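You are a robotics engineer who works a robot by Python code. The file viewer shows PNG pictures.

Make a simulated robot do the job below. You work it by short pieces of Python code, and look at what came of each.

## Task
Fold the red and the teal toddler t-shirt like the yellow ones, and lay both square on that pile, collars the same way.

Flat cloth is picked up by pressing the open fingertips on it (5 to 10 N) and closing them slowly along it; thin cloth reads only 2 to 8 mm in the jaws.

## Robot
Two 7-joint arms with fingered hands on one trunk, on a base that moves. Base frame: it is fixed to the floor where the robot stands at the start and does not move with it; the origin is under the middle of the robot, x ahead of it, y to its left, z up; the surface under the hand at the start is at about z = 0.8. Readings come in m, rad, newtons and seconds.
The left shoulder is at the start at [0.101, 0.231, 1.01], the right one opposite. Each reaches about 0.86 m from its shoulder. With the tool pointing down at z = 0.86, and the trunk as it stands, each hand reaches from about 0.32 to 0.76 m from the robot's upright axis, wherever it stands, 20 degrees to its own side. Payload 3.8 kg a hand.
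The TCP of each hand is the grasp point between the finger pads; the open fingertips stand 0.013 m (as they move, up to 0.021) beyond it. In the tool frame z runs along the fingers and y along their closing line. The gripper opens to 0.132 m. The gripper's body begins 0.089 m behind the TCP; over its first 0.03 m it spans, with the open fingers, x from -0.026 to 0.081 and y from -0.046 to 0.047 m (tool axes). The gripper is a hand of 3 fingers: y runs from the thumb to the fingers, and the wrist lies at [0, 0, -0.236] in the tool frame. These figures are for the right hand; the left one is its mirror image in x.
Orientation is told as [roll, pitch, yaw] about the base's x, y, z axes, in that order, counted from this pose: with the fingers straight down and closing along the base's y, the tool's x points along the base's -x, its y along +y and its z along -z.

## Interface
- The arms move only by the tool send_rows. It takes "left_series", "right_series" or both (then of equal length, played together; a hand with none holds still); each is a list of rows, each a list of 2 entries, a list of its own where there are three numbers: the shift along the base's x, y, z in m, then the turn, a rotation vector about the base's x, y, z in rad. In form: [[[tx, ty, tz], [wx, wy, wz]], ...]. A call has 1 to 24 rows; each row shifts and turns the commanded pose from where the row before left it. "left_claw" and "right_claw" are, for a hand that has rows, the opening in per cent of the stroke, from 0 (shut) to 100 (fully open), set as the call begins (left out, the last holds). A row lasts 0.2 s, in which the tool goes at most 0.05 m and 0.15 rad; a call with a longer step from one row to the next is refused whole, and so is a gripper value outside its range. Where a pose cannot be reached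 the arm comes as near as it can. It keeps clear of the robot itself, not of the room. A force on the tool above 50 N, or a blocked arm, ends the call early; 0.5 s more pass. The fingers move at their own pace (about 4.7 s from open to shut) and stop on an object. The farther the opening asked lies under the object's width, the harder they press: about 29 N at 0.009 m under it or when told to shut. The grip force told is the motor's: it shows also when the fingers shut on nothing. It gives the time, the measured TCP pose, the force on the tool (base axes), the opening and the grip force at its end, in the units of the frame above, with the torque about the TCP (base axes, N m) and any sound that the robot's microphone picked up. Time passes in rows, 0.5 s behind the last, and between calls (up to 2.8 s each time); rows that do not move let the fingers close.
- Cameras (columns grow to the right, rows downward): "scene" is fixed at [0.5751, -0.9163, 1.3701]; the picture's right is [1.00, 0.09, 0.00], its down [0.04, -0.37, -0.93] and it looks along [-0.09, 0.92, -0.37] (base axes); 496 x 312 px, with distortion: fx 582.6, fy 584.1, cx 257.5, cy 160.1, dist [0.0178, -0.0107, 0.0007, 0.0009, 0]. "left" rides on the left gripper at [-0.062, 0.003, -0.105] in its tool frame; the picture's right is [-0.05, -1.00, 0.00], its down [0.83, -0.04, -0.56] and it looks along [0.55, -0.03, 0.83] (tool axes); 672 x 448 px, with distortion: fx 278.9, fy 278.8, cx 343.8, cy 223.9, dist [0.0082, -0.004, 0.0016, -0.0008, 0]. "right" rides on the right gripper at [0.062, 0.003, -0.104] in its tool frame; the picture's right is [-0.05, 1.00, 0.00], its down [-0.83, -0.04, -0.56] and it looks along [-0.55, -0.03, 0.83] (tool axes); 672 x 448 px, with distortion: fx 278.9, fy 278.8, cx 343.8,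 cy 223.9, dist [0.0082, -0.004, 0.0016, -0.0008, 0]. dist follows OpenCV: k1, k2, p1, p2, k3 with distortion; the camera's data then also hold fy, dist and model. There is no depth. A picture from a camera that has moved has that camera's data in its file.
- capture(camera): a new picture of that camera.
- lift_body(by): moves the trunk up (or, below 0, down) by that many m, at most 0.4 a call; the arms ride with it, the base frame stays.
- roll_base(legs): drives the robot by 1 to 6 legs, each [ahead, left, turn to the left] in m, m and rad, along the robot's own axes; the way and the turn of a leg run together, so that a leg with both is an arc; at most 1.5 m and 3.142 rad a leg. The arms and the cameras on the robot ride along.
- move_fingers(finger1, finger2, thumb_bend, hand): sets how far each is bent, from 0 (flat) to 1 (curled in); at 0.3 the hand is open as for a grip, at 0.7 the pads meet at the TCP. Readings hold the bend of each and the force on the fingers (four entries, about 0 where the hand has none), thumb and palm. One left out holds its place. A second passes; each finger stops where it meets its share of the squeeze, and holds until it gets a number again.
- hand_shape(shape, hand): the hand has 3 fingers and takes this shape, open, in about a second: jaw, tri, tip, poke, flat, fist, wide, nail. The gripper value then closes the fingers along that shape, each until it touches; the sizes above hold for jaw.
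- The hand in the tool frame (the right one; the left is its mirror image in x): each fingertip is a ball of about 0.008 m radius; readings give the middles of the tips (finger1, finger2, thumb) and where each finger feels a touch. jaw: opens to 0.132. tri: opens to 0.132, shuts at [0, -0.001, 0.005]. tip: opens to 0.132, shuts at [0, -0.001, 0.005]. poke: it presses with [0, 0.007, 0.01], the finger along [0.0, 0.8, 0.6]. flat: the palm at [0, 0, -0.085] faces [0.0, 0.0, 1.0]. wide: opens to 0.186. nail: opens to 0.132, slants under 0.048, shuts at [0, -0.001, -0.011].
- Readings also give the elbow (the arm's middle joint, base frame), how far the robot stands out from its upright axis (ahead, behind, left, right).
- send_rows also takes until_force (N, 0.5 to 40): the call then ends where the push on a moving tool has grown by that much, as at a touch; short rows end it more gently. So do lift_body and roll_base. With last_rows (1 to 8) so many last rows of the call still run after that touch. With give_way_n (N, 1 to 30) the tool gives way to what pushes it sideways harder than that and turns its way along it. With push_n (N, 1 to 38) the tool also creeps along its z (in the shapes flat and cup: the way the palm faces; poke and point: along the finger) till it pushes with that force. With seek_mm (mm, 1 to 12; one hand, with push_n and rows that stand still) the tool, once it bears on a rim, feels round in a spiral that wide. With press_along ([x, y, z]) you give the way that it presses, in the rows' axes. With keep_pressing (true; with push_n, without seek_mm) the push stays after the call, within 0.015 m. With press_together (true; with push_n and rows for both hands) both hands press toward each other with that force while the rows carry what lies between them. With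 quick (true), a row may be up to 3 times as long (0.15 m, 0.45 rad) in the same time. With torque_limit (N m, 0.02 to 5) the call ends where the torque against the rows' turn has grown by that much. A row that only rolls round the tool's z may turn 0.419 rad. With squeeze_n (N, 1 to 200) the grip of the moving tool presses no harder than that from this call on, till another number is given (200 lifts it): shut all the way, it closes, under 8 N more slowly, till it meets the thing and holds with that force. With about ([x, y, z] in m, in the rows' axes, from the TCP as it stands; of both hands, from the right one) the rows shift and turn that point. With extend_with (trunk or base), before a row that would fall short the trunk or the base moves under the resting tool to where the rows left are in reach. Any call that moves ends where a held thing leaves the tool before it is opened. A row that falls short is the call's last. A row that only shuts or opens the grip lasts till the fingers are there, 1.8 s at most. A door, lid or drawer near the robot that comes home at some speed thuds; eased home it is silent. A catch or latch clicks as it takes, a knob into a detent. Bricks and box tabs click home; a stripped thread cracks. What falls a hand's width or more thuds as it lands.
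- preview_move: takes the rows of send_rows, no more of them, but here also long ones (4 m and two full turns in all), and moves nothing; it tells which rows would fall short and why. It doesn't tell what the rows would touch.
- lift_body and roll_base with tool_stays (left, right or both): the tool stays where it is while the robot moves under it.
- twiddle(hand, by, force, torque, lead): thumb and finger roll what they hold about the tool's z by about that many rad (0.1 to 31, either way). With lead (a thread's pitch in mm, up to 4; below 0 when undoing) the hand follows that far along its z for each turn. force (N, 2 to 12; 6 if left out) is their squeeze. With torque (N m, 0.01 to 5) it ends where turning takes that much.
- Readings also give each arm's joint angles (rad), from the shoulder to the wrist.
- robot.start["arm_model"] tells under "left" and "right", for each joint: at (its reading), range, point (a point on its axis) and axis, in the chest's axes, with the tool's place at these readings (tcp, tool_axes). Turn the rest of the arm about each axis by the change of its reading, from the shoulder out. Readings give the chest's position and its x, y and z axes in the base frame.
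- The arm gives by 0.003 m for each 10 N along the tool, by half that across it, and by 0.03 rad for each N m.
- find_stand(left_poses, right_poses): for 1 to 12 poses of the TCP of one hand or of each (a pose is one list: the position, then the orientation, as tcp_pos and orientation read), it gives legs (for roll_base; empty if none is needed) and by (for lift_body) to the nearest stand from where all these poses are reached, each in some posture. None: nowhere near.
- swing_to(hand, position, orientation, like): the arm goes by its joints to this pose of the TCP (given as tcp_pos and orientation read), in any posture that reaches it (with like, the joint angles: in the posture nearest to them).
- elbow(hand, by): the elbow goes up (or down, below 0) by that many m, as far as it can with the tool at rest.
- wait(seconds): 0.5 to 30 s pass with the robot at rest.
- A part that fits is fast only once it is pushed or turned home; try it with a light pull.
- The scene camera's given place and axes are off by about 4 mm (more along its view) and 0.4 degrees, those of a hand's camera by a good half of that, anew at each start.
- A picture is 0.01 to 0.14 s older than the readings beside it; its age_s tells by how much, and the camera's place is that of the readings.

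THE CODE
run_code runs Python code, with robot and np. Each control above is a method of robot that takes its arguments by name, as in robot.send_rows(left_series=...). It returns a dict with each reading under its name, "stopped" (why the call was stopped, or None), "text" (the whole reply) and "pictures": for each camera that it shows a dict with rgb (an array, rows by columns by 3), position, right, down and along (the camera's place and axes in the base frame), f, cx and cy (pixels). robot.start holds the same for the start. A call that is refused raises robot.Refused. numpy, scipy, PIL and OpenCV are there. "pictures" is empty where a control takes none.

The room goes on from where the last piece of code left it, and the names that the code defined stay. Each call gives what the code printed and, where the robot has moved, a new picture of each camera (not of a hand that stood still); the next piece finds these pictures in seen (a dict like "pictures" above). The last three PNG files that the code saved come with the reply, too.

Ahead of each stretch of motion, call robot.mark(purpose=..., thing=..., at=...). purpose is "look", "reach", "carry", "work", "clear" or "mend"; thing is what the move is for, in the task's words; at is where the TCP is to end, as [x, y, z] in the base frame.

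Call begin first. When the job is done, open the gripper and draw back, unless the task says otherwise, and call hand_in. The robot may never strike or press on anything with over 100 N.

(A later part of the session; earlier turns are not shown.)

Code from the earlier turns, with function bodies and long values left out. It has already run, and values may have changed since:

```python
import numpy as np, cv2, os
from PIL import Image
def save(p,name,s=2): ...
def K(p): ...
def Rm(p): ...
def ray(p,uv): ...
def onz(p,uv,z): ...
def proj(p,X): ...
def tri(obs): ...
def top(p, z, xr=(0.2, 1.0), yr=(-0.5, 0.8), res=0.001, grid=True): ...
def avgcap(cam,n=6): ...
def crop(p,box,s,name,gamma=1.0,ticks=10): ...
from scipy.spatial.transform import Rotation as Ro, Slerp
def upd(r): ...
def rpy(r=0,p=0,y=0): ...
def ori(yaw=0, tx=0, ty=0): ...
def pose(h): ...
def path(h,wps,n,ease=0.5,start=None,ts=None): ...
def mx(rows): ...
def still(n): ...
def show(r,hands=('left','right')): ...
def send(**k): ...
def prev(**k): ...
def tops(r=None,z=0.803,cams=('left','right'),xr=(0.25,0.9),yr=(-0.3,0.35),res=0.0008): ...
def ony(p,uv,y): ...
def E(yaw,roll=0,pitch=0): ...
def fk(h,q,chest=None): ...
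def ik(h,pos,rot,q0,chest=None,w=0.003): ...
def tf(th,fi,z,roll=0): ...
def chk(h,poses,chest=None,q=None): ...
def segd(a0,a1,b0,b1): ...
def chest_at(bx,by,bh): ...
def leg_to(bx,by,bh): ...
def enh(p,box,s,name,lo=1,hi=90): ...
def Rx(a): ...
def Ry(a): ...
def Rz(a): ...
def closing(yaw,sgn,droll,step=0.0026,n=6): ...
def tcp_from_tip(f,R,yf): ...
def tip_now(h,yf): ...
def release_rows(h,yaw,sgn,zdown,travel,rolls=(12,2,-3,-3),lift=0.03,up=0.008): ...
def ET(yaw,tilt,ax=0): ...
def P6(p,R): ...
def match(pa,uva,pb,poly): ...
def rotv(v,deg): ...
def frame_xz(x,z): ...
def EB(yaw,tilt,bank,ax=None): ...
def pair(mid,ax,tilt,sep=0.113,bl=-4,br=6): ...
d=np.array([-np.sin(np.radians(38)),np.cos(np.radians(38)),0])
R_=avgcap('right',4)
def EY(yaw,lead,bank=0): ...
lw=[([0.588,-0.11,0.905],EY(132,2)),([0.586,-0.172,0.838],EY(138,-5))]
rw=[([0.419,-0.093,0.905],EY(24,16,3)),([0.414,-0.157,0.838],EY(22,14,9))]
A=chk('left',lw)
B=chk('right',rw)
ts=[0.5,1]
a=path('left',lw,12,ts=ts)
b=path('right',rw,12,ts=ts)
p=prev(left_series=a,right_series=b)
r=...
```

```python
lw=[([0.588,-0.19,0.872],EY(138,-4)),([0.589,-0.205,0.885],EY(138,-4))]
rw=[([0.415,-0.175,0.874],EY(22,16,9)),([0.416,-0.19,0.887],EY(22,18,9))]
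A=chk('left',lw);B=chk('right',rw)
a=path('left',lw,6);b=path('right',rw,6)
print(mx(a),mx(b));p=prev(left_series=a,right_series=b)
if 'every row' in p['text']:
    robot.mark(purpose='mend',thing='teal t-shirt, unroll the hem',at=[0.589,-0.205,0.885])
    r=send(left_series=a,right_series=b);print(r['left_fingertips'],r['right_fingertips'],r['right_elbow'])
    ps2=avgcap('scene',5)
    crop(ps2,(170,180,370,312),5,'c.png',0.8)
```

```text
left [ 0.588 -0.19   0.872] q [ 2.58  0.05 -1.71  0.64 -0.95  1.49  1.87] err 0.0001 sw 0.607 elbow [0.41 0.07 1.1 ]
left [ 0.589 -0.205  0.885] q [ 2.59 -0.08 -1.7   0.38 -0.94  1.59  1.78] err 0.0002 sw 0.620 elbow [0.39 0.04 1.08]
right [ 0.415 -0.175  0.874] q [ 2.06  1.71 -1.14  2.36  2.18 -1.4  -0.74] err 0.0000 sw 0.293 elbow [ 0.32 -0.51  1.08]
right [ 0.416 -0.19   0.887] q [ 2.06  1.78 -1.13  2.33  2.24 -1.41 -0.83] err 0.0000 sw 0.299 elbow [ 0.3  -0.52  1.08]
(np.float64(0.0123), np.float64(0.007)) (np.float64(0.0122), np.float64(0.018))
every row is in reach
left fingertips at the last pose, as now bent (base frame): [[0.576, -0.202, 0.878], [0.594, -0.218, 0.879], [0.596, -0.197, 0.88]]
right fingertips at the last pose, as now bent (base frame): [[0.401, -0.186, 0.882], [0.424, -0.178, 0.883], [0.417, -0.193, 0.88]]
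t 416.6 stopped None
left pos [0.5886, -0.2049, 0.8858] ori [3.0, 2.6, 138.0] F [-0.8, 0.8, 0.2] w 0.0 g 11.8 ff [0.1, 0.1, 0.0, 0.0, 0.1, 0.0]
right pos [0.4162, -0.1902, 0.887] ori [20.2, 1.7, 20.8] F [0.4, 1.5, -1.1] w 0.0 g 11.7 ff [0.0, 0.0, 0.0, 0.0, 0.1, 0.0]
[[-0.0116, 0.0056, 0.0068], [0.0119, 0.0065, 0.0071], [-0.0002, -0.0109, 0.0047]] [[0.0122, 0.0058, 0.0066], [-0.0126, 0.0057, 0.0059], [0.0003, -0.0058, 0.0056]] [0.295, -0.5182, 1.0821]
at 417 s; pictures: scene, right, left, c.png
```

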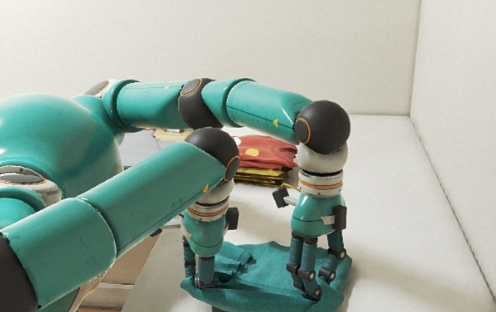

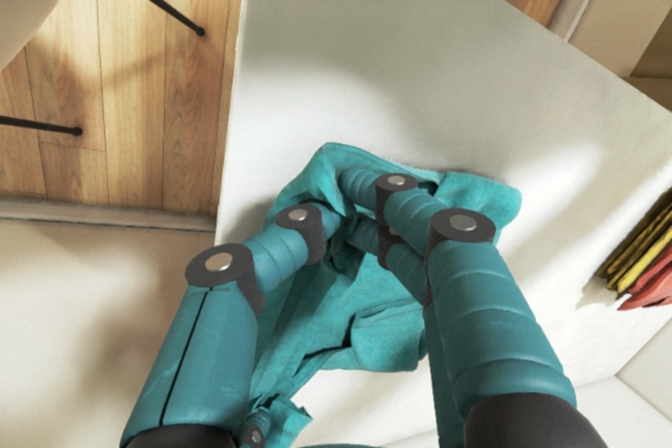

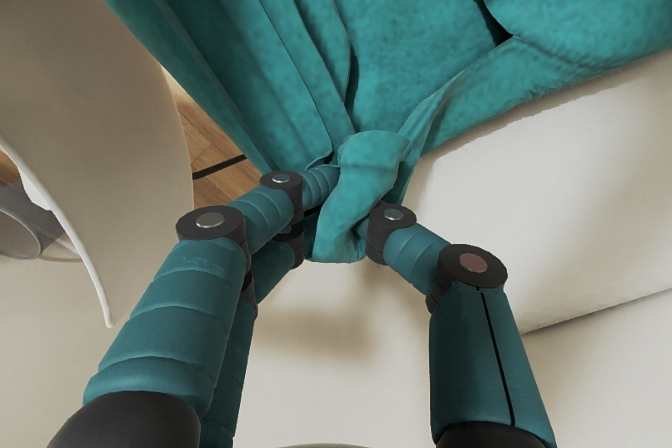

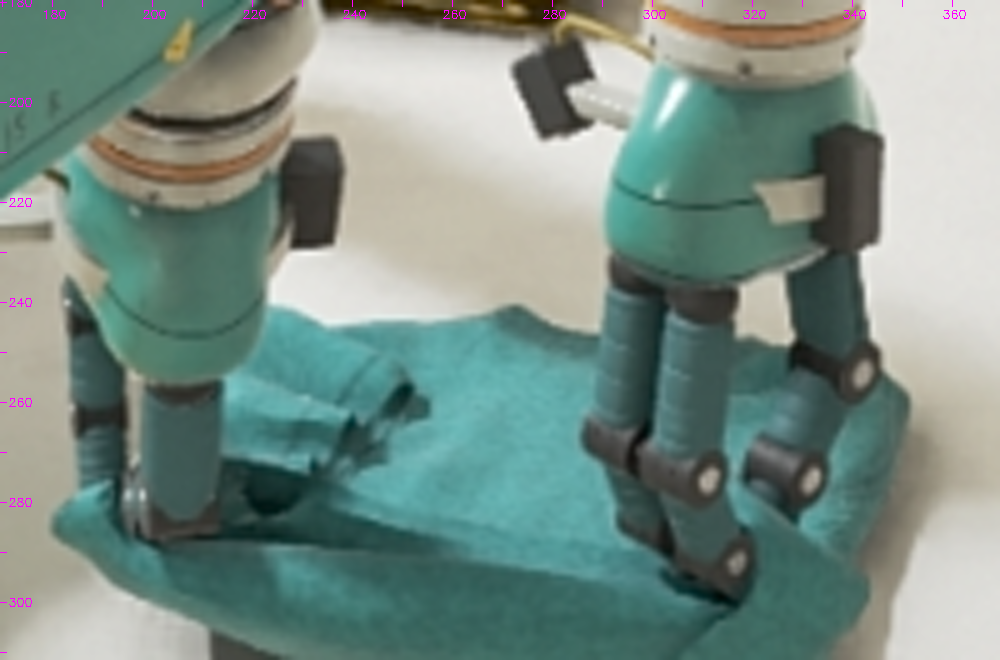

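```python
lw=[([0.586,-0.195,0.882],EY(136,-5)),([0.584,-0.17,0.915],EY(128,-6)),([0.61,-0.06,0.94],EY(95,-3)),([0.64,0.01,0.935],EY(60,0))]
rw=[([0.416,-0.184,0.885],EY(22,14,9)),([0.418,-0.16,0.915],EY(18,8,7)),([0.42,-0.06,0.94],EY(10,2,2)),([0.42,0.02,0.935],EY(5,0))]
A=chk('left',lw);B=chk('right',rw)
ts=[0.25,0.42,0.72,1]
a=path('left',lw,22,ts=ts,ease=0.1);b=path('right',rw,22,ts=ts,ease=0.1)
print(mx(a),mx(b));p=prev(left_series=a,right_series=b)
if 'every row' in p['text']:
    robot.mark(purpose='mend',thing='teal t-shirt, shoulders',at=[0.64,0.01,0.935])
    r=send(left_series=a,right_series=b,left_claw=40,right_claw=40,squeeze_n=200);print(r['left_joint angles'])
    ps2=avgcap('scene',5)
    crop(ps2,(170,200,370,312),5,'c.png',0.8)
    tops(z=0.812,xr=(0.3,0.76),yr=(-0.3,0.16),res=0.00055)
```

```text
left [ 0.586 -0.195  0.882] q [ 2.59  0.05 -1.69  0.63 -0.94  1.5   1.83] err 0.0001 sw 0.608 elbow [0.41 0.07 1.1 ]
left [ 0.584 -0.17   0.915] q [ 2.63  0.19 -1.65  0.8  -0.95  1.5   1.74] err 0.0000 sw 0.594 elbow [0.42 0.1  1.13]
left [ 0.61 -0.06  0.94] q [ 2.61  0.49 -1.61  1.06 -1.03  1.57  1.14] err 0.0000 sw 0.565 elbow [0.44 0.2  1.15]
left [0.64  0.01  0.935] q [ 2.55  0.6  -1.58  1.08 -1.12  1.64  0.43] err 0.0000 sw 0.563 elbow [0.45 0.24 1.14]
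right [ 0.416 -0.184  0.885] q [ 2.07  1.7  -1.1   2.33  2.19 -1.46 -0.74] err 0.0000 sw 0.299 elbow [ 0.32 -0.51  1.08]
right [ 0.418 -0.16   0.915] q [ 2.22  1.53 -1.1   2.29  2.19 -1.59 -0.49] err 0.0000 sw 0.310 elbow [ 0.36 -0.48  1.09]
right [ 0.42 -0.06  0.94] q [ 2.45  1.12 -1.21  2.16  2.13 -1.62 -0.05] err 0.0000 sw 0.345 elbow [ 0.44 -0.36  1.13]
right [0.42  0.02  0.935] q [ 2.53  0.84 -1.28  2.    2.07 -1.6   0.14] err 0.0000 sw 0.386 elbow [ 0.46 -0.28  1.15]
(np.float64(0.0214), np.float64(0.101)) (np.float64(0.0185), np.float64(0.036))
every row is in reach
left fingertips at the last pose, as now bent (base frame): [[0.641, 0.023, 0.928], [0.629, 0.003, 0.928], [0.65, 0.004, 0.93]]
right fingertips at the last pose, as now bent (base frame): [[0.407, 0.025, 0.927], [0.431, 0.027, 0.929], [0.42, 0.014, 0.93]]
t 421.6 stopped None
left pos [0.6403, 0.0101, 0.9355] ori [-0.1, 0.0, 59.8] F [0.2, 0.7, 0.4] w 0.0522 g 0.1 ff [0.0, 0.1, 0.1, 0.0, 0.1, 0.1]
right pos [0.4189, 0.0201, 0.9345] ori [-0.2, 0.0, 5.1] F [0.1, 0.1, -0.7] w 0.0526 g 0.1 ff [0.1, 0.0, 0.0, 0.0, 0.1, 0.1]
[2.552, 0.6, -1.592, 1.079, -1.114, 1.637, 0.428]
at 422 s; pictures: scene, right, left, c.png, top_left.png, top_right.png
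```

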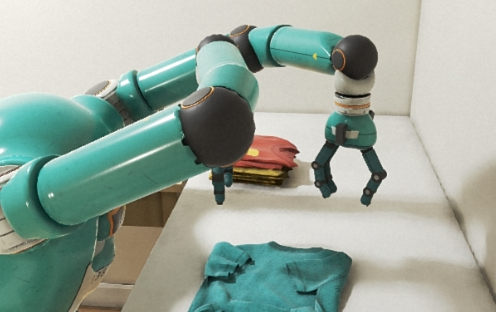

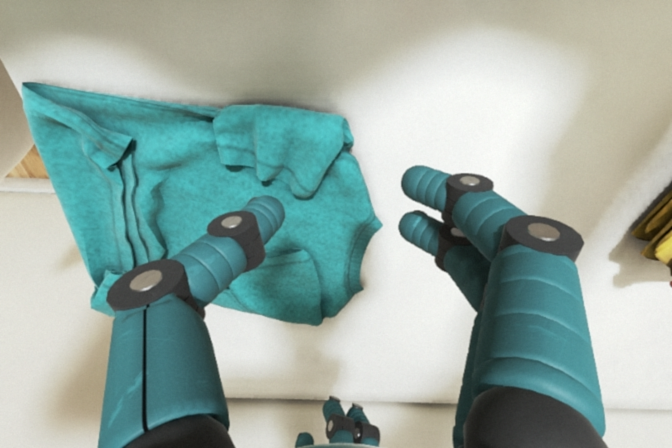

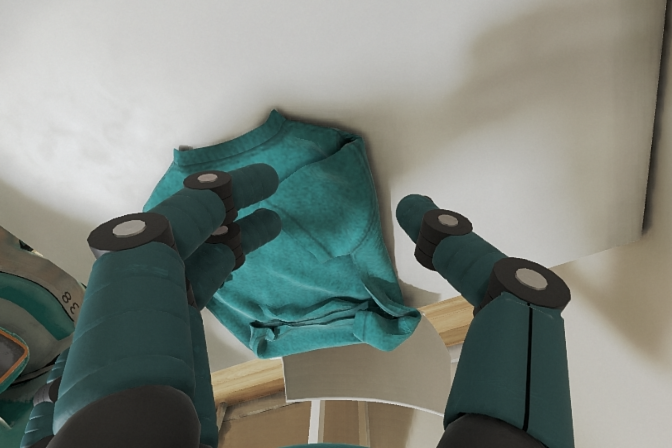

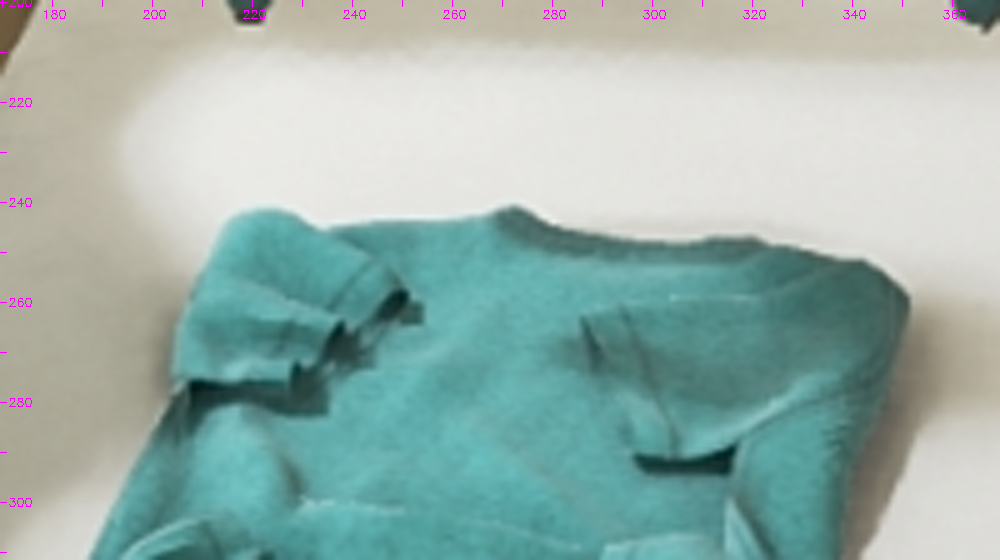

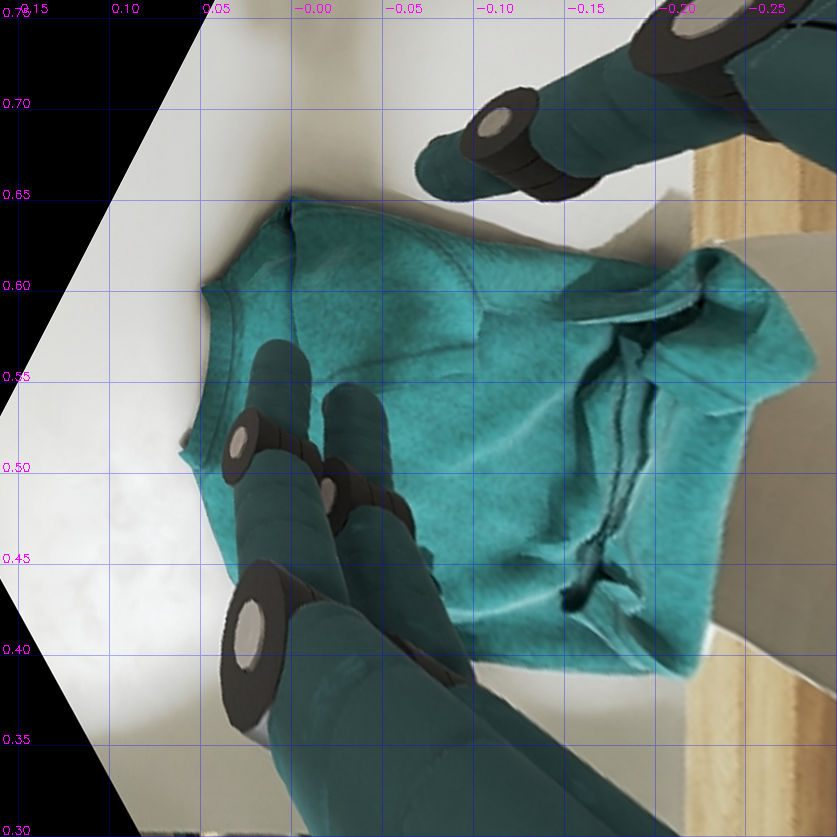

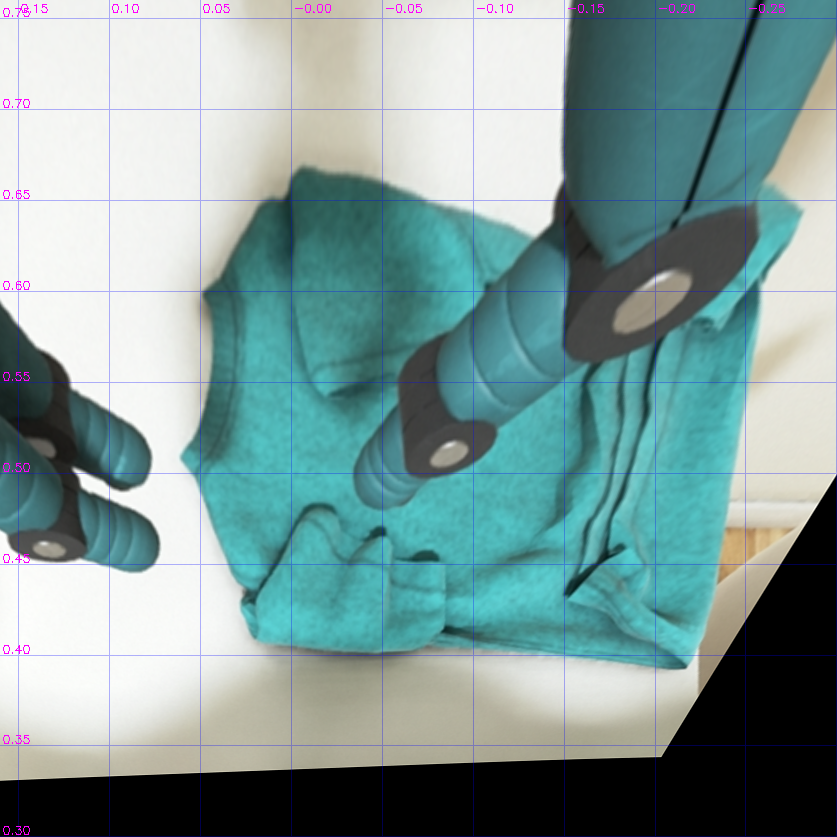

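```python
lw=[([0.58,0.017,0.90],E(85,1)),([0.553,0.016,0.822],E(86,1.2))]
rw=[([0.465,-0.085,0.91],E(-45,0)),([0.51,-0.12,0.868],E(-92,0)),([0.51,-0.12,0.8235],E(-94,1))]
A=chk('left',lw+[([0.541,0.151,0.815],E(86,1.2))]);B=chk('right',rw+[([0.50,-0.215,0.8235],E(-94,1))])
a=path('left',lw,20,ts=[0.55,1],ease=0.4);b=path('right',rw,20,ts=[0.4,0.78,1],ease=0.3)
print(mx(a),mx(b));p=prev(left_series=a,right_series=b)
if 'every row' in p['text'] and mx(b)[1]<0.15:
    robot.mark(purpose='mend',thing='teal t-shirt, unroll the hem',at=[0.553,0.016,0.815])
    r=send(left_series=a,right_series=b,left_claw=60,right_claw=85)
    r=send(left_series=still(5),push_n=4);print(r['left_moment'])
```

```text
left [0.58  0.017 0.9  ] q [ 2.58  0.73 -1.67  1.46 -1.06  1.48  1.06] err 0.0001 sw 0.502 elbow [0.44 0.28 1.15]
left [0.553 0.016 0.822] q [ 2.49  0.74 -1.72  1.65 -1.16  1.32  1.21] err 0.0000 sw 0.465 elbow [0.45 0.29 1.12]
left [0.541 0.151 0.815] q [ 2.47  1.13 -1.79  1.91 -1.23  1.31  1.08] err 0.0000 sw 0.406 elbow [0.4  0.4  1.12]
right [ 0.465 -0.085  0.91 ] q [ 2.5   1.18 -1.42  2.13  2.04 -1.55  0.75] err 0.0000 sw 0.353 elbow [ 0.43 -0.38  1.14]
right [ 0.51  -0.12   0.868] q [ 2.45  1.26 -1.56  2.08  1.94 -1.47  1.39] err 0.0000 sw 0.366 elbow [ 0.42 -0.4   1.12]
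right [ 0.51  -0.12   0.824] q [ 2.38  1.25 -1.61  2.13  1.82 -1.38  1.47] err 0.0000 sw 0.352 elbow [ 0.43 -0.4   1.11]
right [ 0.5   -0.215  0.824] q [ 2.35  1.56 -1.63  2.23  1.81 -1.41  1.26] err 0.0000 sw 0.326 elbow [ 0.36 -0.48  1.1 ]
(np.float64(0.0101), np.float64(0.049)) (np.float64(0.0154), np.float64(0.126))
every row is in reach
left fingertips at the last pose, as now bent (base frame): [[0.52, 0.03, 0.817], [0.518, 0.006, 0.816], [0.588, 0.013, 0.816]]
right fingertips at the last pose, as now bent (base frame): [[0.545, -0.11, 0.819], [0.543, -0.134, 0.819], [0.475, -0.117, 0.819]]
t 426.0 stopped None
left pos [0.5526, 0.0156, 0.8209] ori [1.0, -0.2, 85.9] F [0.1, 0.4, 0.4] w 0.0788 g 0.0 ff [0.0, 0.0, 0.0, 0.0, 0.0, 0.0]
right pos [0.5104, -0.1199, 0.8231] ori [1.0, -0.2, -94.3] F [0.0, -0.2, -0.4] w 0.1138 g 0.0 ff [0.0, 0.0, 0.1, 0.0, 0.0, 0.1]
t 427.2 stopped None
left pos [0.5529, 0.0157, 0.8146] ori [1.0, -0.2, 86.4] F [0.2, 0.6, 2.2] w 0.0788 g 0.1 ff [0.0, 0.0, 0.0, 0.0, 0.0, 0.1]
right pos [0.5104, -0.1199, 0.8235] ori [1.0, -0.2, -94.3] F [0.2, -0.2, -0.3] w 0.1138 g 0.1 ff [0.0, 0.1, 0.0, 0.1, 0.1, 0.0]
[-0.09, 0.02, -0.01]
at 427 s; pictures: scene, right, left
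```

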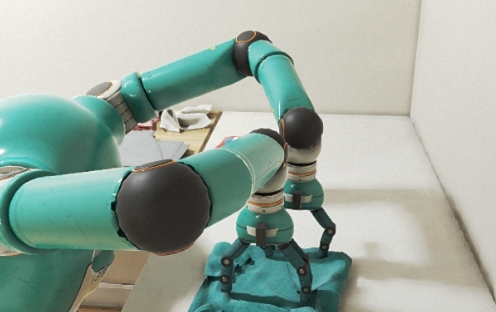

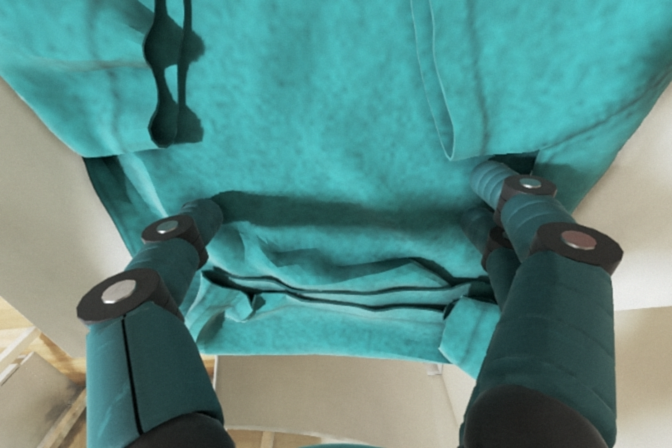

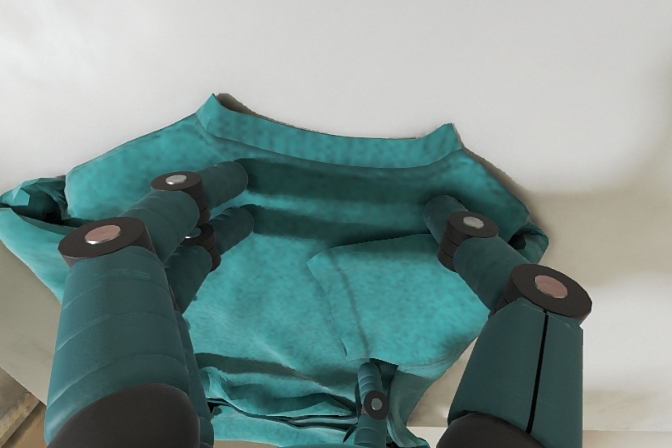

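```python
p0,_=pose('left')
a=still(2)+path('left',[(p0+[-0.012,0.135,0],None)],12)
r=send(left_series=a,push_n=4.5,keep_pressing=True)
ps2=avgcap('scene',3)
```

```text
t 430.5 stopped None
left pos [0.5404, 0.15, 0.8141] ori [0.9, -0.1, 86.4] F [0.5, -1.2, 5.3] w 0.0792 g 0.1 ff [0.0, 0.1, 0.0, 0.1, 0.1, 0.0]
right pos [0.5102, -0.1201, 0.8235] ori [1.0, -0.2, -94.3] F [0.2, 0.0, -0.3] w 0.1138 g 0.0 ff [0.0, 0.1, 0.0, 0.0, 0.0, 0.0]
at 431 s; pictures: scene, left
```

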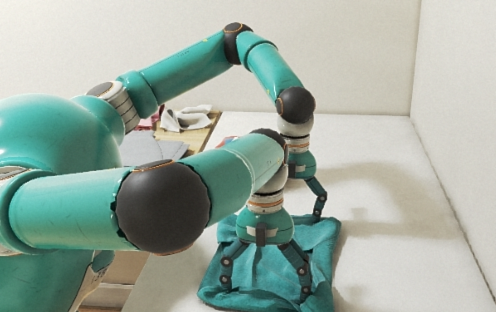

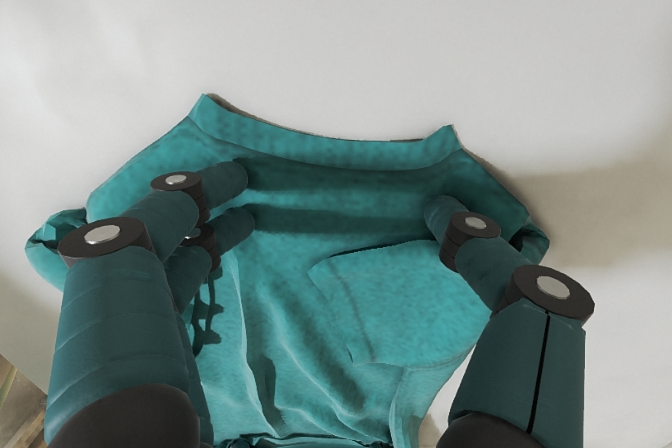

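```python
R_=avgcap('right',5)
Image.fromarray(R_['rgb']).resize((1008,672),Image.LANCZOS).save('a.png')
crop(ps2,(180,200,360,312),5,'c.png',0.8)
```

```text
at 431 s; pictures: a.png, c.png
```

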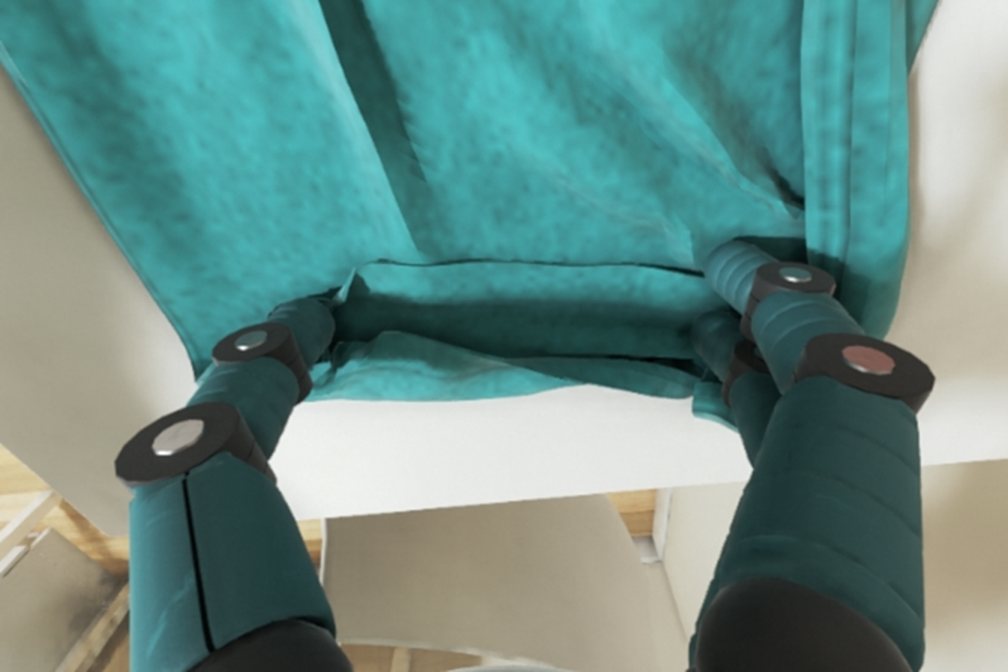

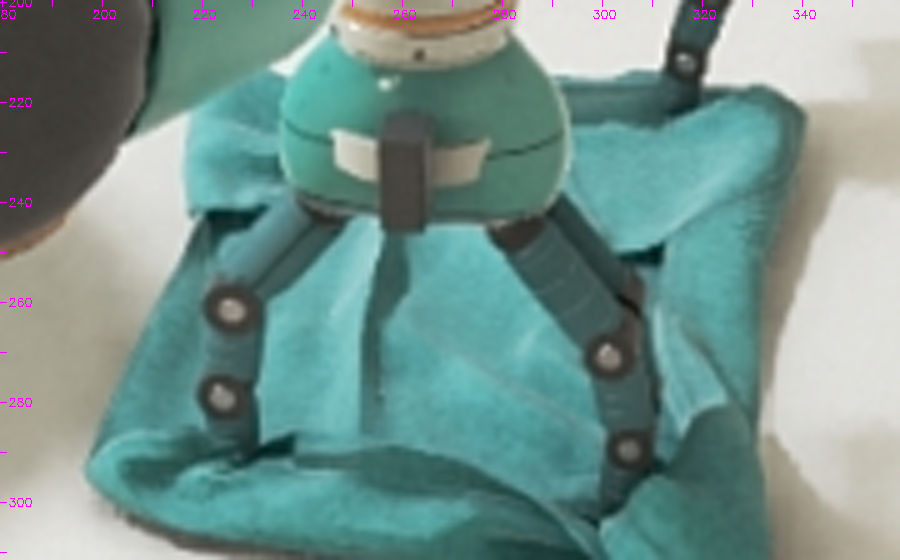

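```python
b=path('right',[([0.505,-0.17,0.8235],None),([0.50,-0.222,0.8235],None)],9,ease=0.3)
r=send(right_series=b)
R_=avgcap('right',4);L_=avgcap('left',3)
Image.fromarray(top(R_,0.81,(0.32,0.70),(-0.3,0.0),0.00045)).save('a.png')
```

```text
t 432.8 stopped None
left pos [0.5405, 0.1505, 0.8141] ori [1.0, -0.1, 86.4] F [0.6, -0.6, 4.8] w 0.0796 g 0.1 ff [0.1, 0.0, 0.1, 0.0, 0.0, 0.0]
right pos [0.5003, -0.2221, 0.8237] ori [1.0, -0.1, -94.2] F [0.0, -0.3, -0.5] w 0.1138 g 0.1 ff [0.1, 0.1, 0.0, 0.1, 0.0, 0.1]
at 433 s; pictures: scene, right, a.png
```

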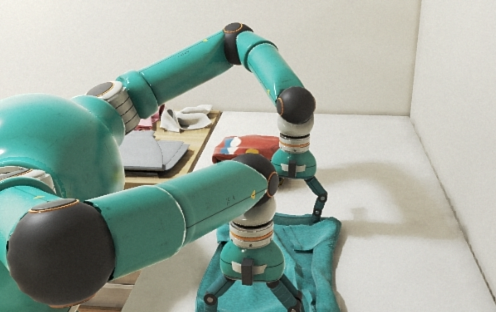

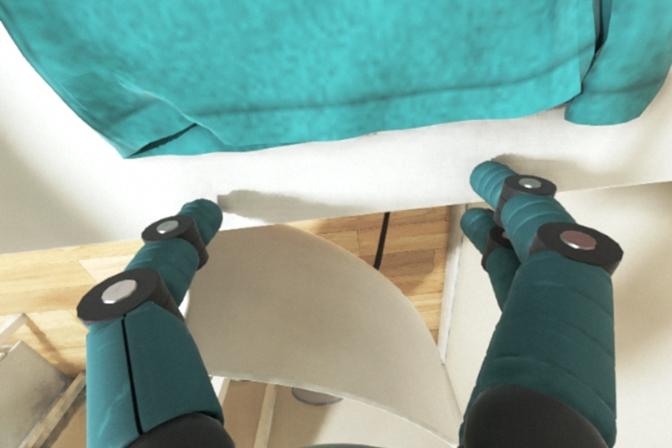

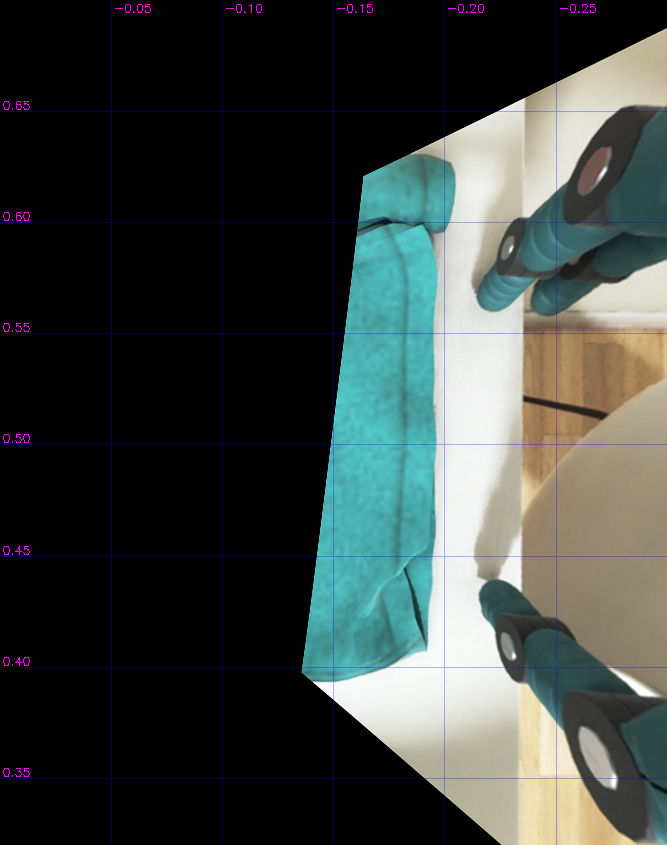

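```python
lw=[([0.538,0.15,0.87],E(87,0)),([0.50,0.12,0.925],E(88,0))]
rw=[([0.49,-0.215,0.865],E(-93,0)),([0.42,-0.16,0.90],E(-92,0))]
A=chk('left',lw);B=chk('right',rw)
a=path('left',lw,10);b=path('right',rw,10)
print(mx(a),mx(b));p=prev(left_series=a,right_series=b)
if 'every row' in p['text']:
    robot.mark(purpose='mend',thing='teal t-shirt, near cuff and hem corner',at=[0.50,0.12,0.925])
    r=send(left_series=a[:3],right_series=b[:3]) if False else None
    r=send(left_series=a,right_series=b)
    ps2=avgcap('scene',6)
    crop(ps2,(180,195,360,312),5,'c.png',0.8)
    tops(z=0.81,xr=(0.32,0.72),yr=(-0.26,0.24),res=0.00055)
```

```text
left [0.538 0.15  0.87 ] q [ 2.53  1.16 -1.7   1.9  -1.17  1.42  1.09] err 0.0000 sw 0.408 elbow [0.39 0.41 1.14]
left [0.5   0.12  0.925] q [ 2.66  1.14 -1.64  1.95 -1.05  1.5   1.22] err 0.0000 sw 0.399 elbow [0.38 0.39 1.17]
right [ 0.49  -0.215  0.865] q [ 2.45  1.58 -1.61  2.22  1.92 -1.5   1.23] err 0.0000 sw 0.330 elbow [ 0.35 -0.48  1.11]
right [ 0.42 -0.16  0.9 ] q [ 2.6   1.48 -1.53  2.38  2.09 -1.51  1.5 ] err 0.0000 sw 0.286 elbow [ 0.36 -0.45  1.14]
(np.float64(0.0158), np.float64(0.006)) (np.float64(0.0177), np.float64(0.009))
every row is in reach
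left fingertips at the last pose, as now bent (base frame): [[0.453, 0.134, 0.919], [0.452, 0.11, 0.919], [0.549, 0.119, 0.92]]
right fingertips at the last pose, as now bent (base frame): [[0.484, -0.15, 0.894], [0.483, -0.174, 0.894], [0.355, -0.157, 0.896]]
t 435.3 stopped None
left pos [0.5001, 0.1204, 0.924] ori [0.2, 0.2, 87.9] F [0.6, 0.5, 0.3] w 0.0796 g 0.1 ff [0.1, 0.0, 0.0, 0.0, 0.0, 0.0]
right pos [0.4199, -0.1596, 0.9004] ori [0.0, 0.0, -92.2] F [0.1, 0.0, -0.4] w 0.1138 g 0.1 ff [0.0, 0.0, 0.0, 0.1, 0.0, 0.1]
at 435 s; pictures: scene, right, left, c.png, top_left.png, top_right.png
```

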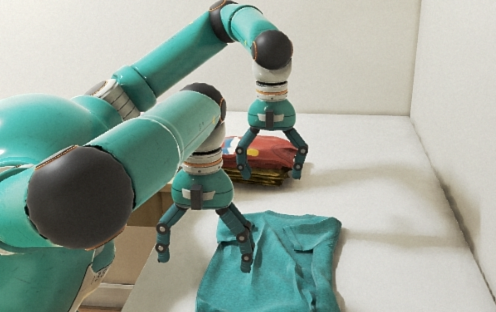

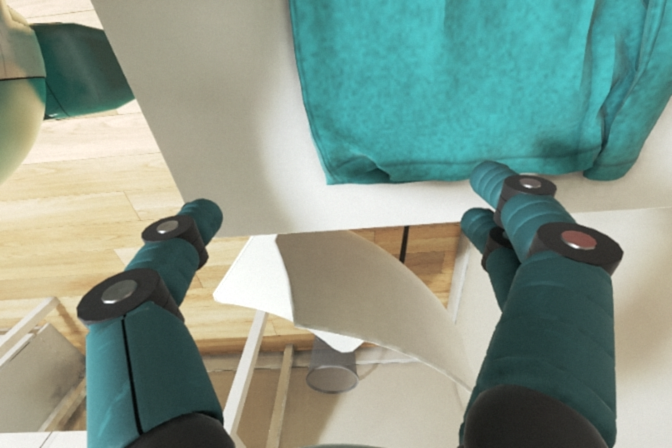

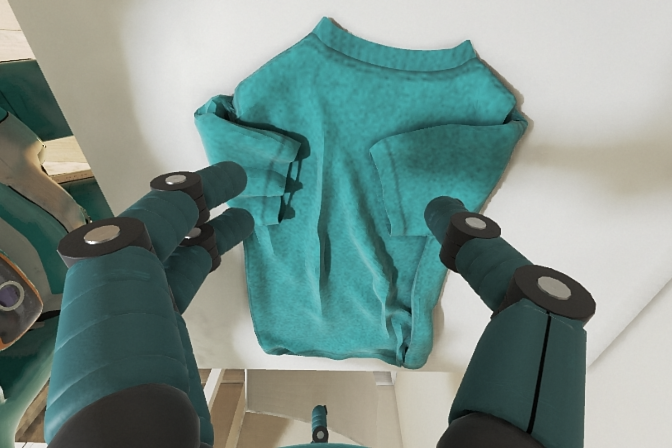

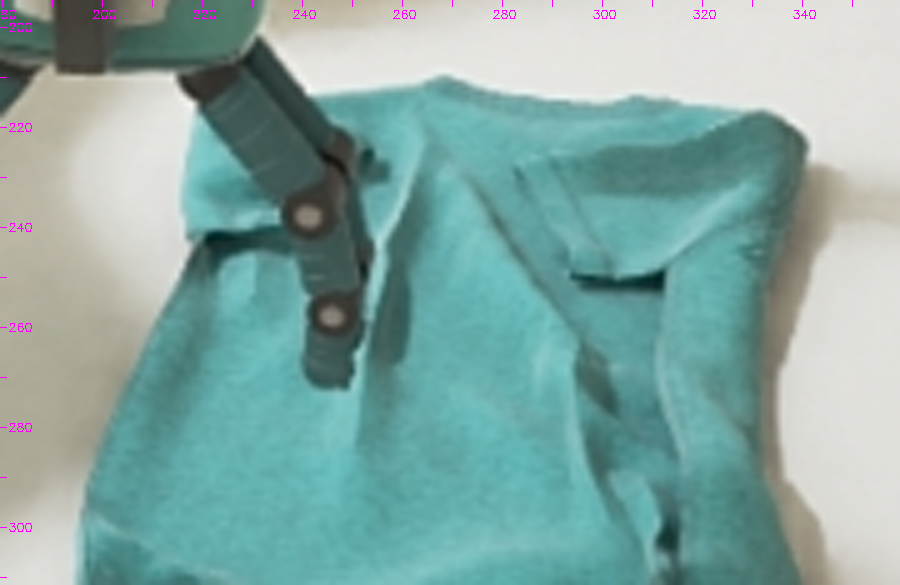

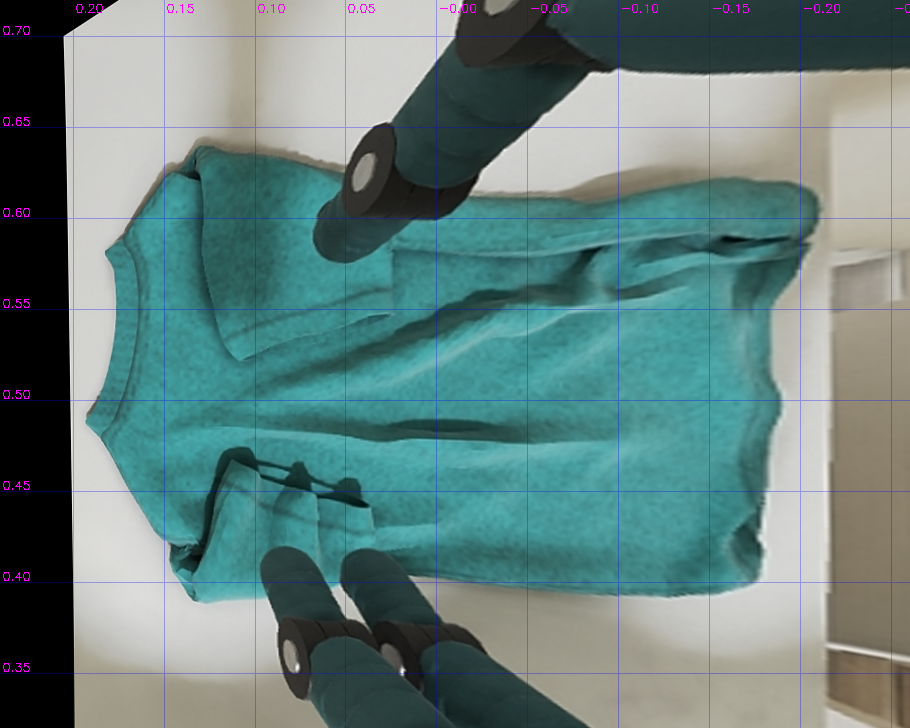

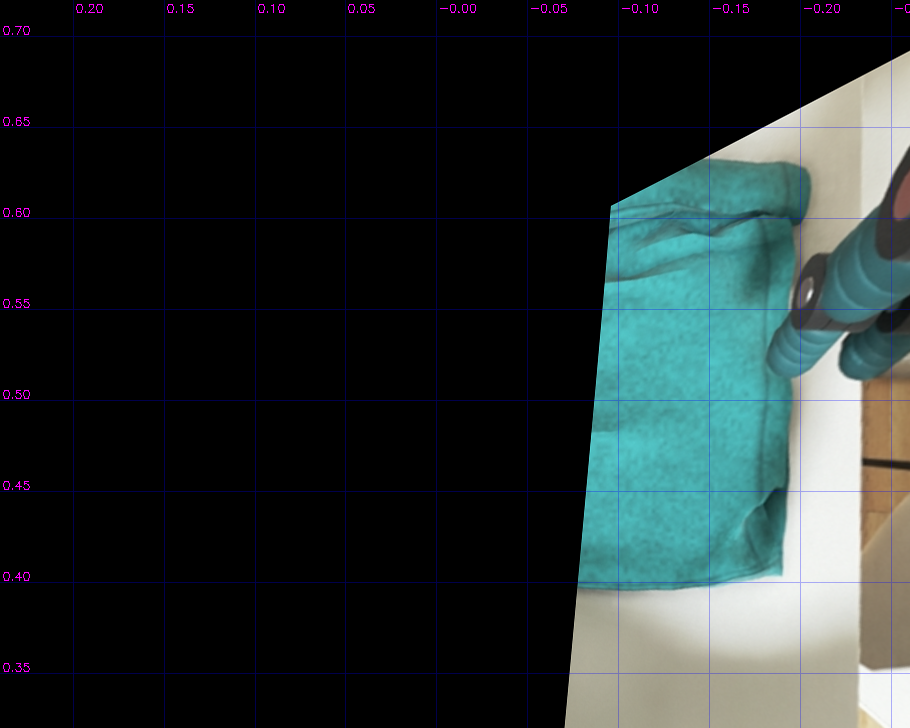

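```python
L_=avgcap('left',10);ps2=avgcap('scene',10)
enh(L_,(180,70,540,260),3,'a.png');enh(ps2,(210,205,345,262),8,'b.png')
print('far cuff top',tri([(L_,(370,149)),(ps2,(282,228))]))
print('far cuff low',tri([(L_,(391,236)),(ps2,(294,248))]))
print('far sh',tri([(L_,(526,120)),(ps2,(338,220))]))
print('near cuff top',tri([(L_,(300,144)),(ps2,(253,224))]))
print('neck',tri([(L_,(325,17)),(ps2,(268,210))]),tri([(L_,(469,41)),(ps2,(308,214))]))
```

```text
far cuff top (array([0.52458637, 0.10963599, 0.81206169]), [array([ 2.9, -0.1]), array([-1.2,  0.1])])
far cuff low (array([0.55047154, 0.02754387, 0.81576223]), [array([3.4, 0. ]), array([-1.7,  0.2])])
far sh (array([0.63510032, 0.13552614, 0.82031869]), [array([ 5.2, -0.4]), array([-1.4,  0.8])])
near cuff top (array([0.46821332, 0.11389503, 0.81606759]), [array([ 0.3, -0. ]), array([-0.1, -0. ])])
neck (array([0.49052922, 0.19298637, 0.80869953]), [array([ 3.1, -0.1]), array([-0.9, -0.1])]) (array([0.57967614, 0.18126328, 0.81028722]), [array([-3.9,  0.7]), array([ 1. , -0.4])])
at 435 s; pictures: a.png, b.png
```

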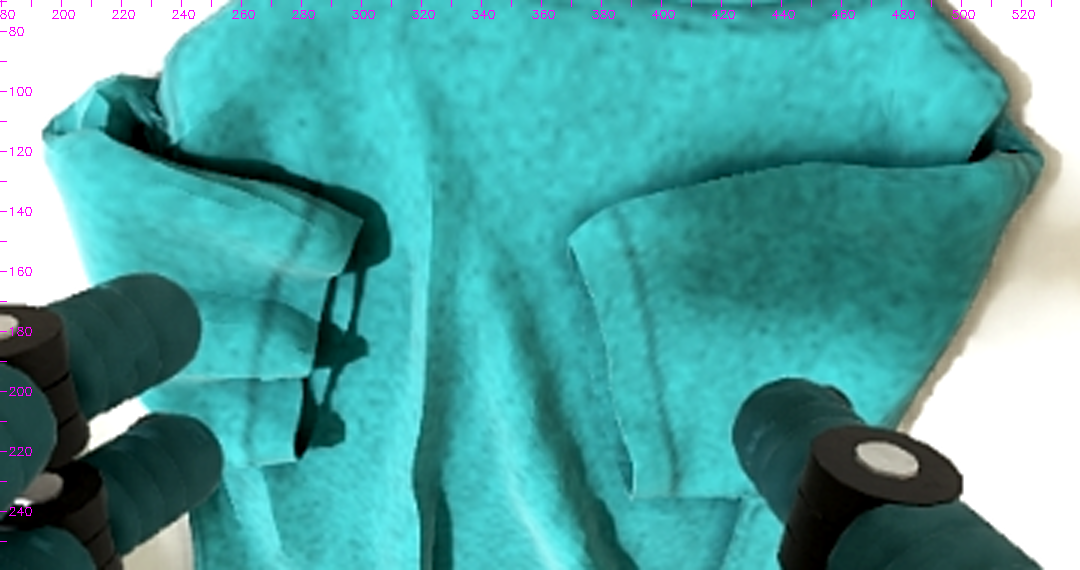

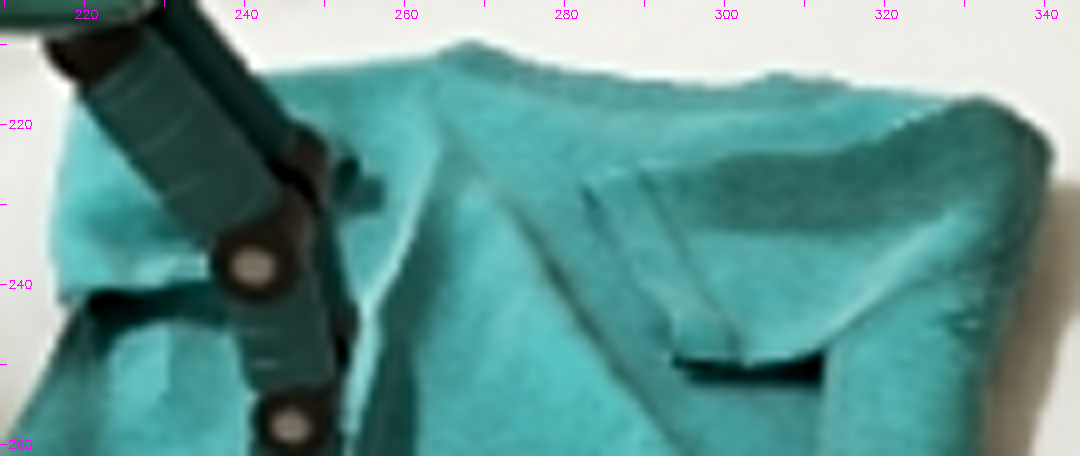

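```python
lw=[([0.532,0.097,0.865],E(98,0)),([0.5405,0.094,0.8185],E(100,0.5))]
rw=[([0.41,-0.16,0.86],E(-90,1)),([0.408,-0.16,0.8225],E(-88,1.2))]
a=path('left',lw,14);b=path('right',rw,14)
print(mx(a),mx(b));p=prev(left_series=a,right_series=b)
if 'every row' in p['text']:
    robot.mark(purpose='mend',thing='teal t-shirt, far cuff and near hem corner',at=[0.5405,0.094,0.8185])
    r=send(left_series=a,right_series=b,left_claw=25,right_claw=25)
    r=send(right_series=still(6),push_n=7);print(r['right_moment'])
    L_=avgcap('left',4)
    enh(L_,(220,100,480,320),4,'a.png')
```

```text
(np.float64(0.0105), np.float64(0.027)) (np.float64(0.0072), np.float64(0.007))
every row is in reach
left fingertips at the last pose, as now bent (base frame): [[0.491, 0.098, 0.813], [0.496, 0.074, 0.813], [0.589, 0.103, 0.814]]
right fingertips at the last pose, as now bent (base frame): [[0.472, -0.146, 0.817], [0.473, -0.17, 0.817], [0.343, -0.162, 0.816]]
t 438.6 stopped None
left pos [0.5401, 0.0943, 0.8177] ori [0.6, -0.1, 99.9] F [0.3, 0.7, 1.0] w 0.032 g 0.0 ff [0.1, 0.0, 0.1, 0.0, 0.1, 0.0]
right pos [0.4081, -0.1604, 0.8223] ori [1.3, 0.1, -88.0] F [0.2, -0.3, -0.6] w 0.0331 g 0.1 ff [0.0, 0.0, 0.0, 0.1, 0.0, 0.0]
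t 440.1 stopped None
left pos [0.5398, 0.0944, 0.8182] ori [0.6, -0.1, 99.9] F [0.3, 0.8, 0.9] w 0.0328 g 0.1 ff [0.0, 0.0, 0.0, 0.0, 0.0, 0.0]
right pos [0.4089, -0.1606, 0.8157] ori [1.7, 0.0, -88.0] F [-0.1, -0.9, 7.3] w 0.0331 g 0.0 ff [0.0, 0.0, 0.1, 0.1, 0.5, 0.1]
[0.01, -0.13, -0.01]
at 440 s; pictures: scene, right, left, a.png
```

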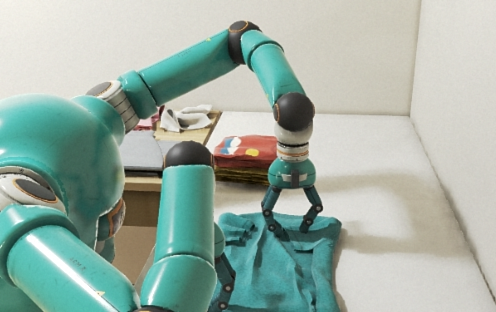

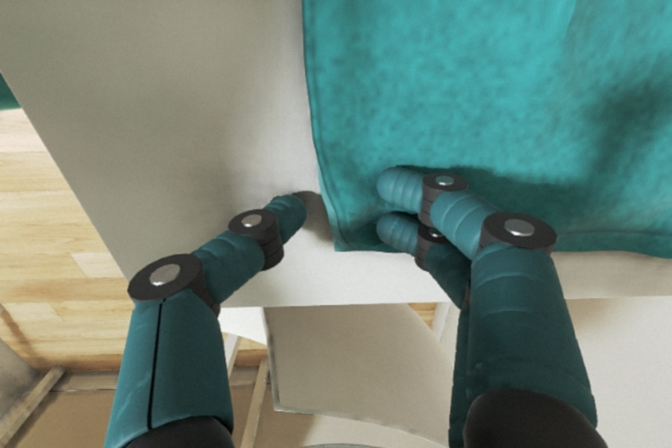

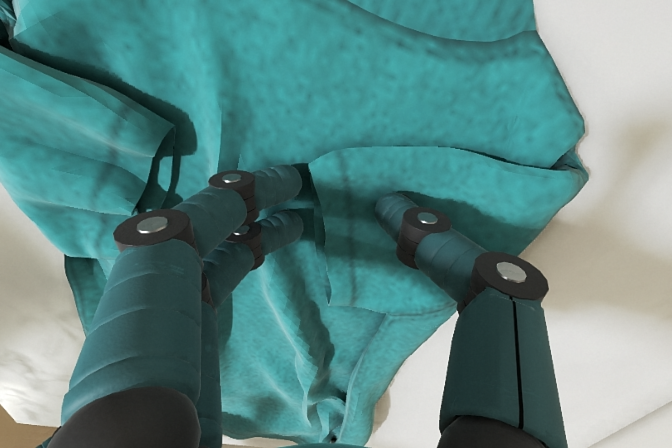

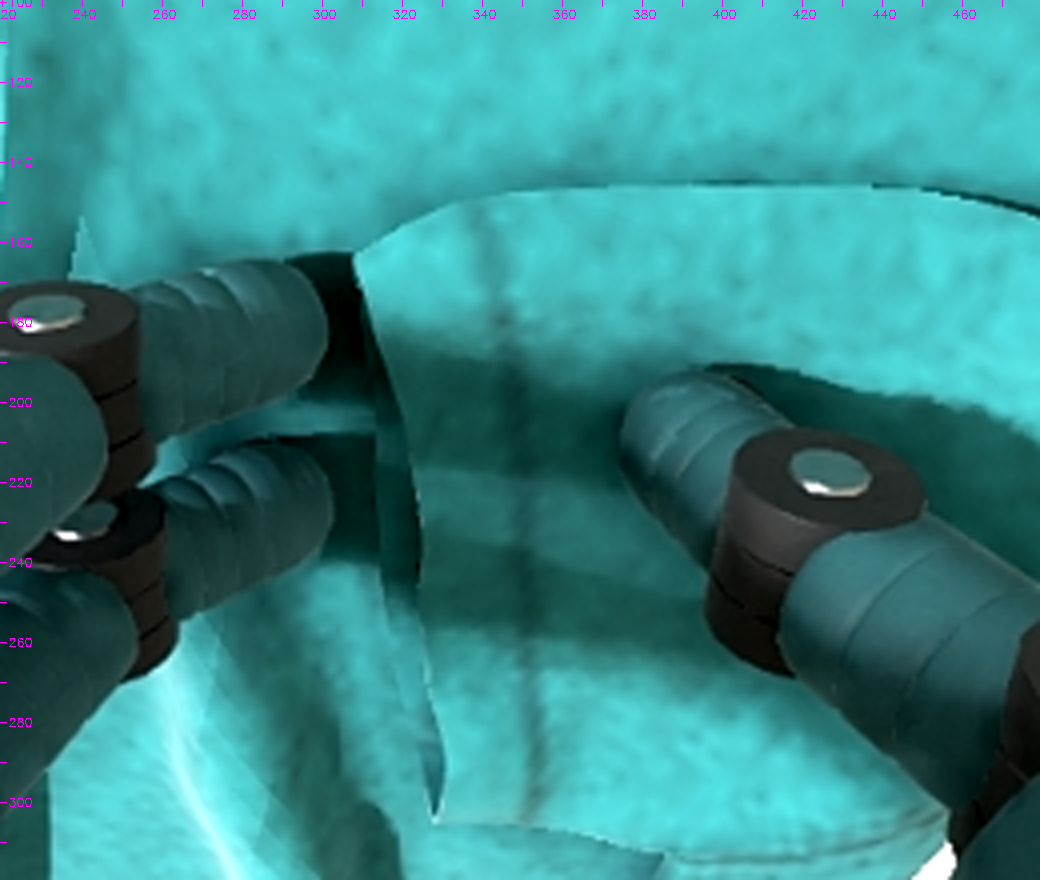

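```python
robot.mark(purpose='mend',thing='teal t-shirt, pinch hem corner and far cuff',at=[0.552,0.096,0.818])
r=send(right_series=closing(-88,1,1.5),push_n=7,right_claw=0,squeeze_n=12);print(r['right_fingertips'])
r=send(left_series=closing(100,-1,0,step=0.0018),left_claw=0,squeeze_n=12);print(r['left_fingertips'])
L_=avgcap('left',4)
enh(L_,(220,100,480,320),4,'a.png')
```

```text
t 440.8 stopped None
left pos [0.5402, 0.0945, 0.8185] ori [0.6, -0.1, 99.9] F [0.3, 0.7, 0.7] w 0.0324 g 0.0 ff [0.1, 0.1, 0.0, 0.1, 0.0, 0.1]
right pos [0.4106, -0.161, 0.8157] ori [2.0, 0.0, -88.5] F [0.6, -0.5, 5.1] w 0.0227 g 0.1 ff [0.0, 0.1, 0.1, 0.1, 1.5, 0.0]
[[0.0114, 0.0183, 0.0051], [-0.0121, 0.0181, 0.0051], [0.0001, -0.02, 0.0041]]
t 443.1 stopped None
left pos [0.5508, 0.0963, 0.8186] ori [0.6, -0.1, 99.9] F [-0.1, 0.3, 1.7] w 0.0 g 12.1 ff [0.0, 0.0, 0.0, 0.1, 0.0, 0.0]
right pos [0.4108, -0.1606, 0.8166] ori [2.0, 0.0, -88.6] F [1.8, -0.4, 7.4] w 0.0 g 11.8 ff [0.1, 0.0, 0.0, 0.1, 0.0, 0.0]
[[-0.0114, 0.0009, 0.0056], [0.0123, 0.0044, 0.0054], [0.0005, 0.0011, 0.0029]]
at 443 s; pictures: scene, right, left, a.png
```

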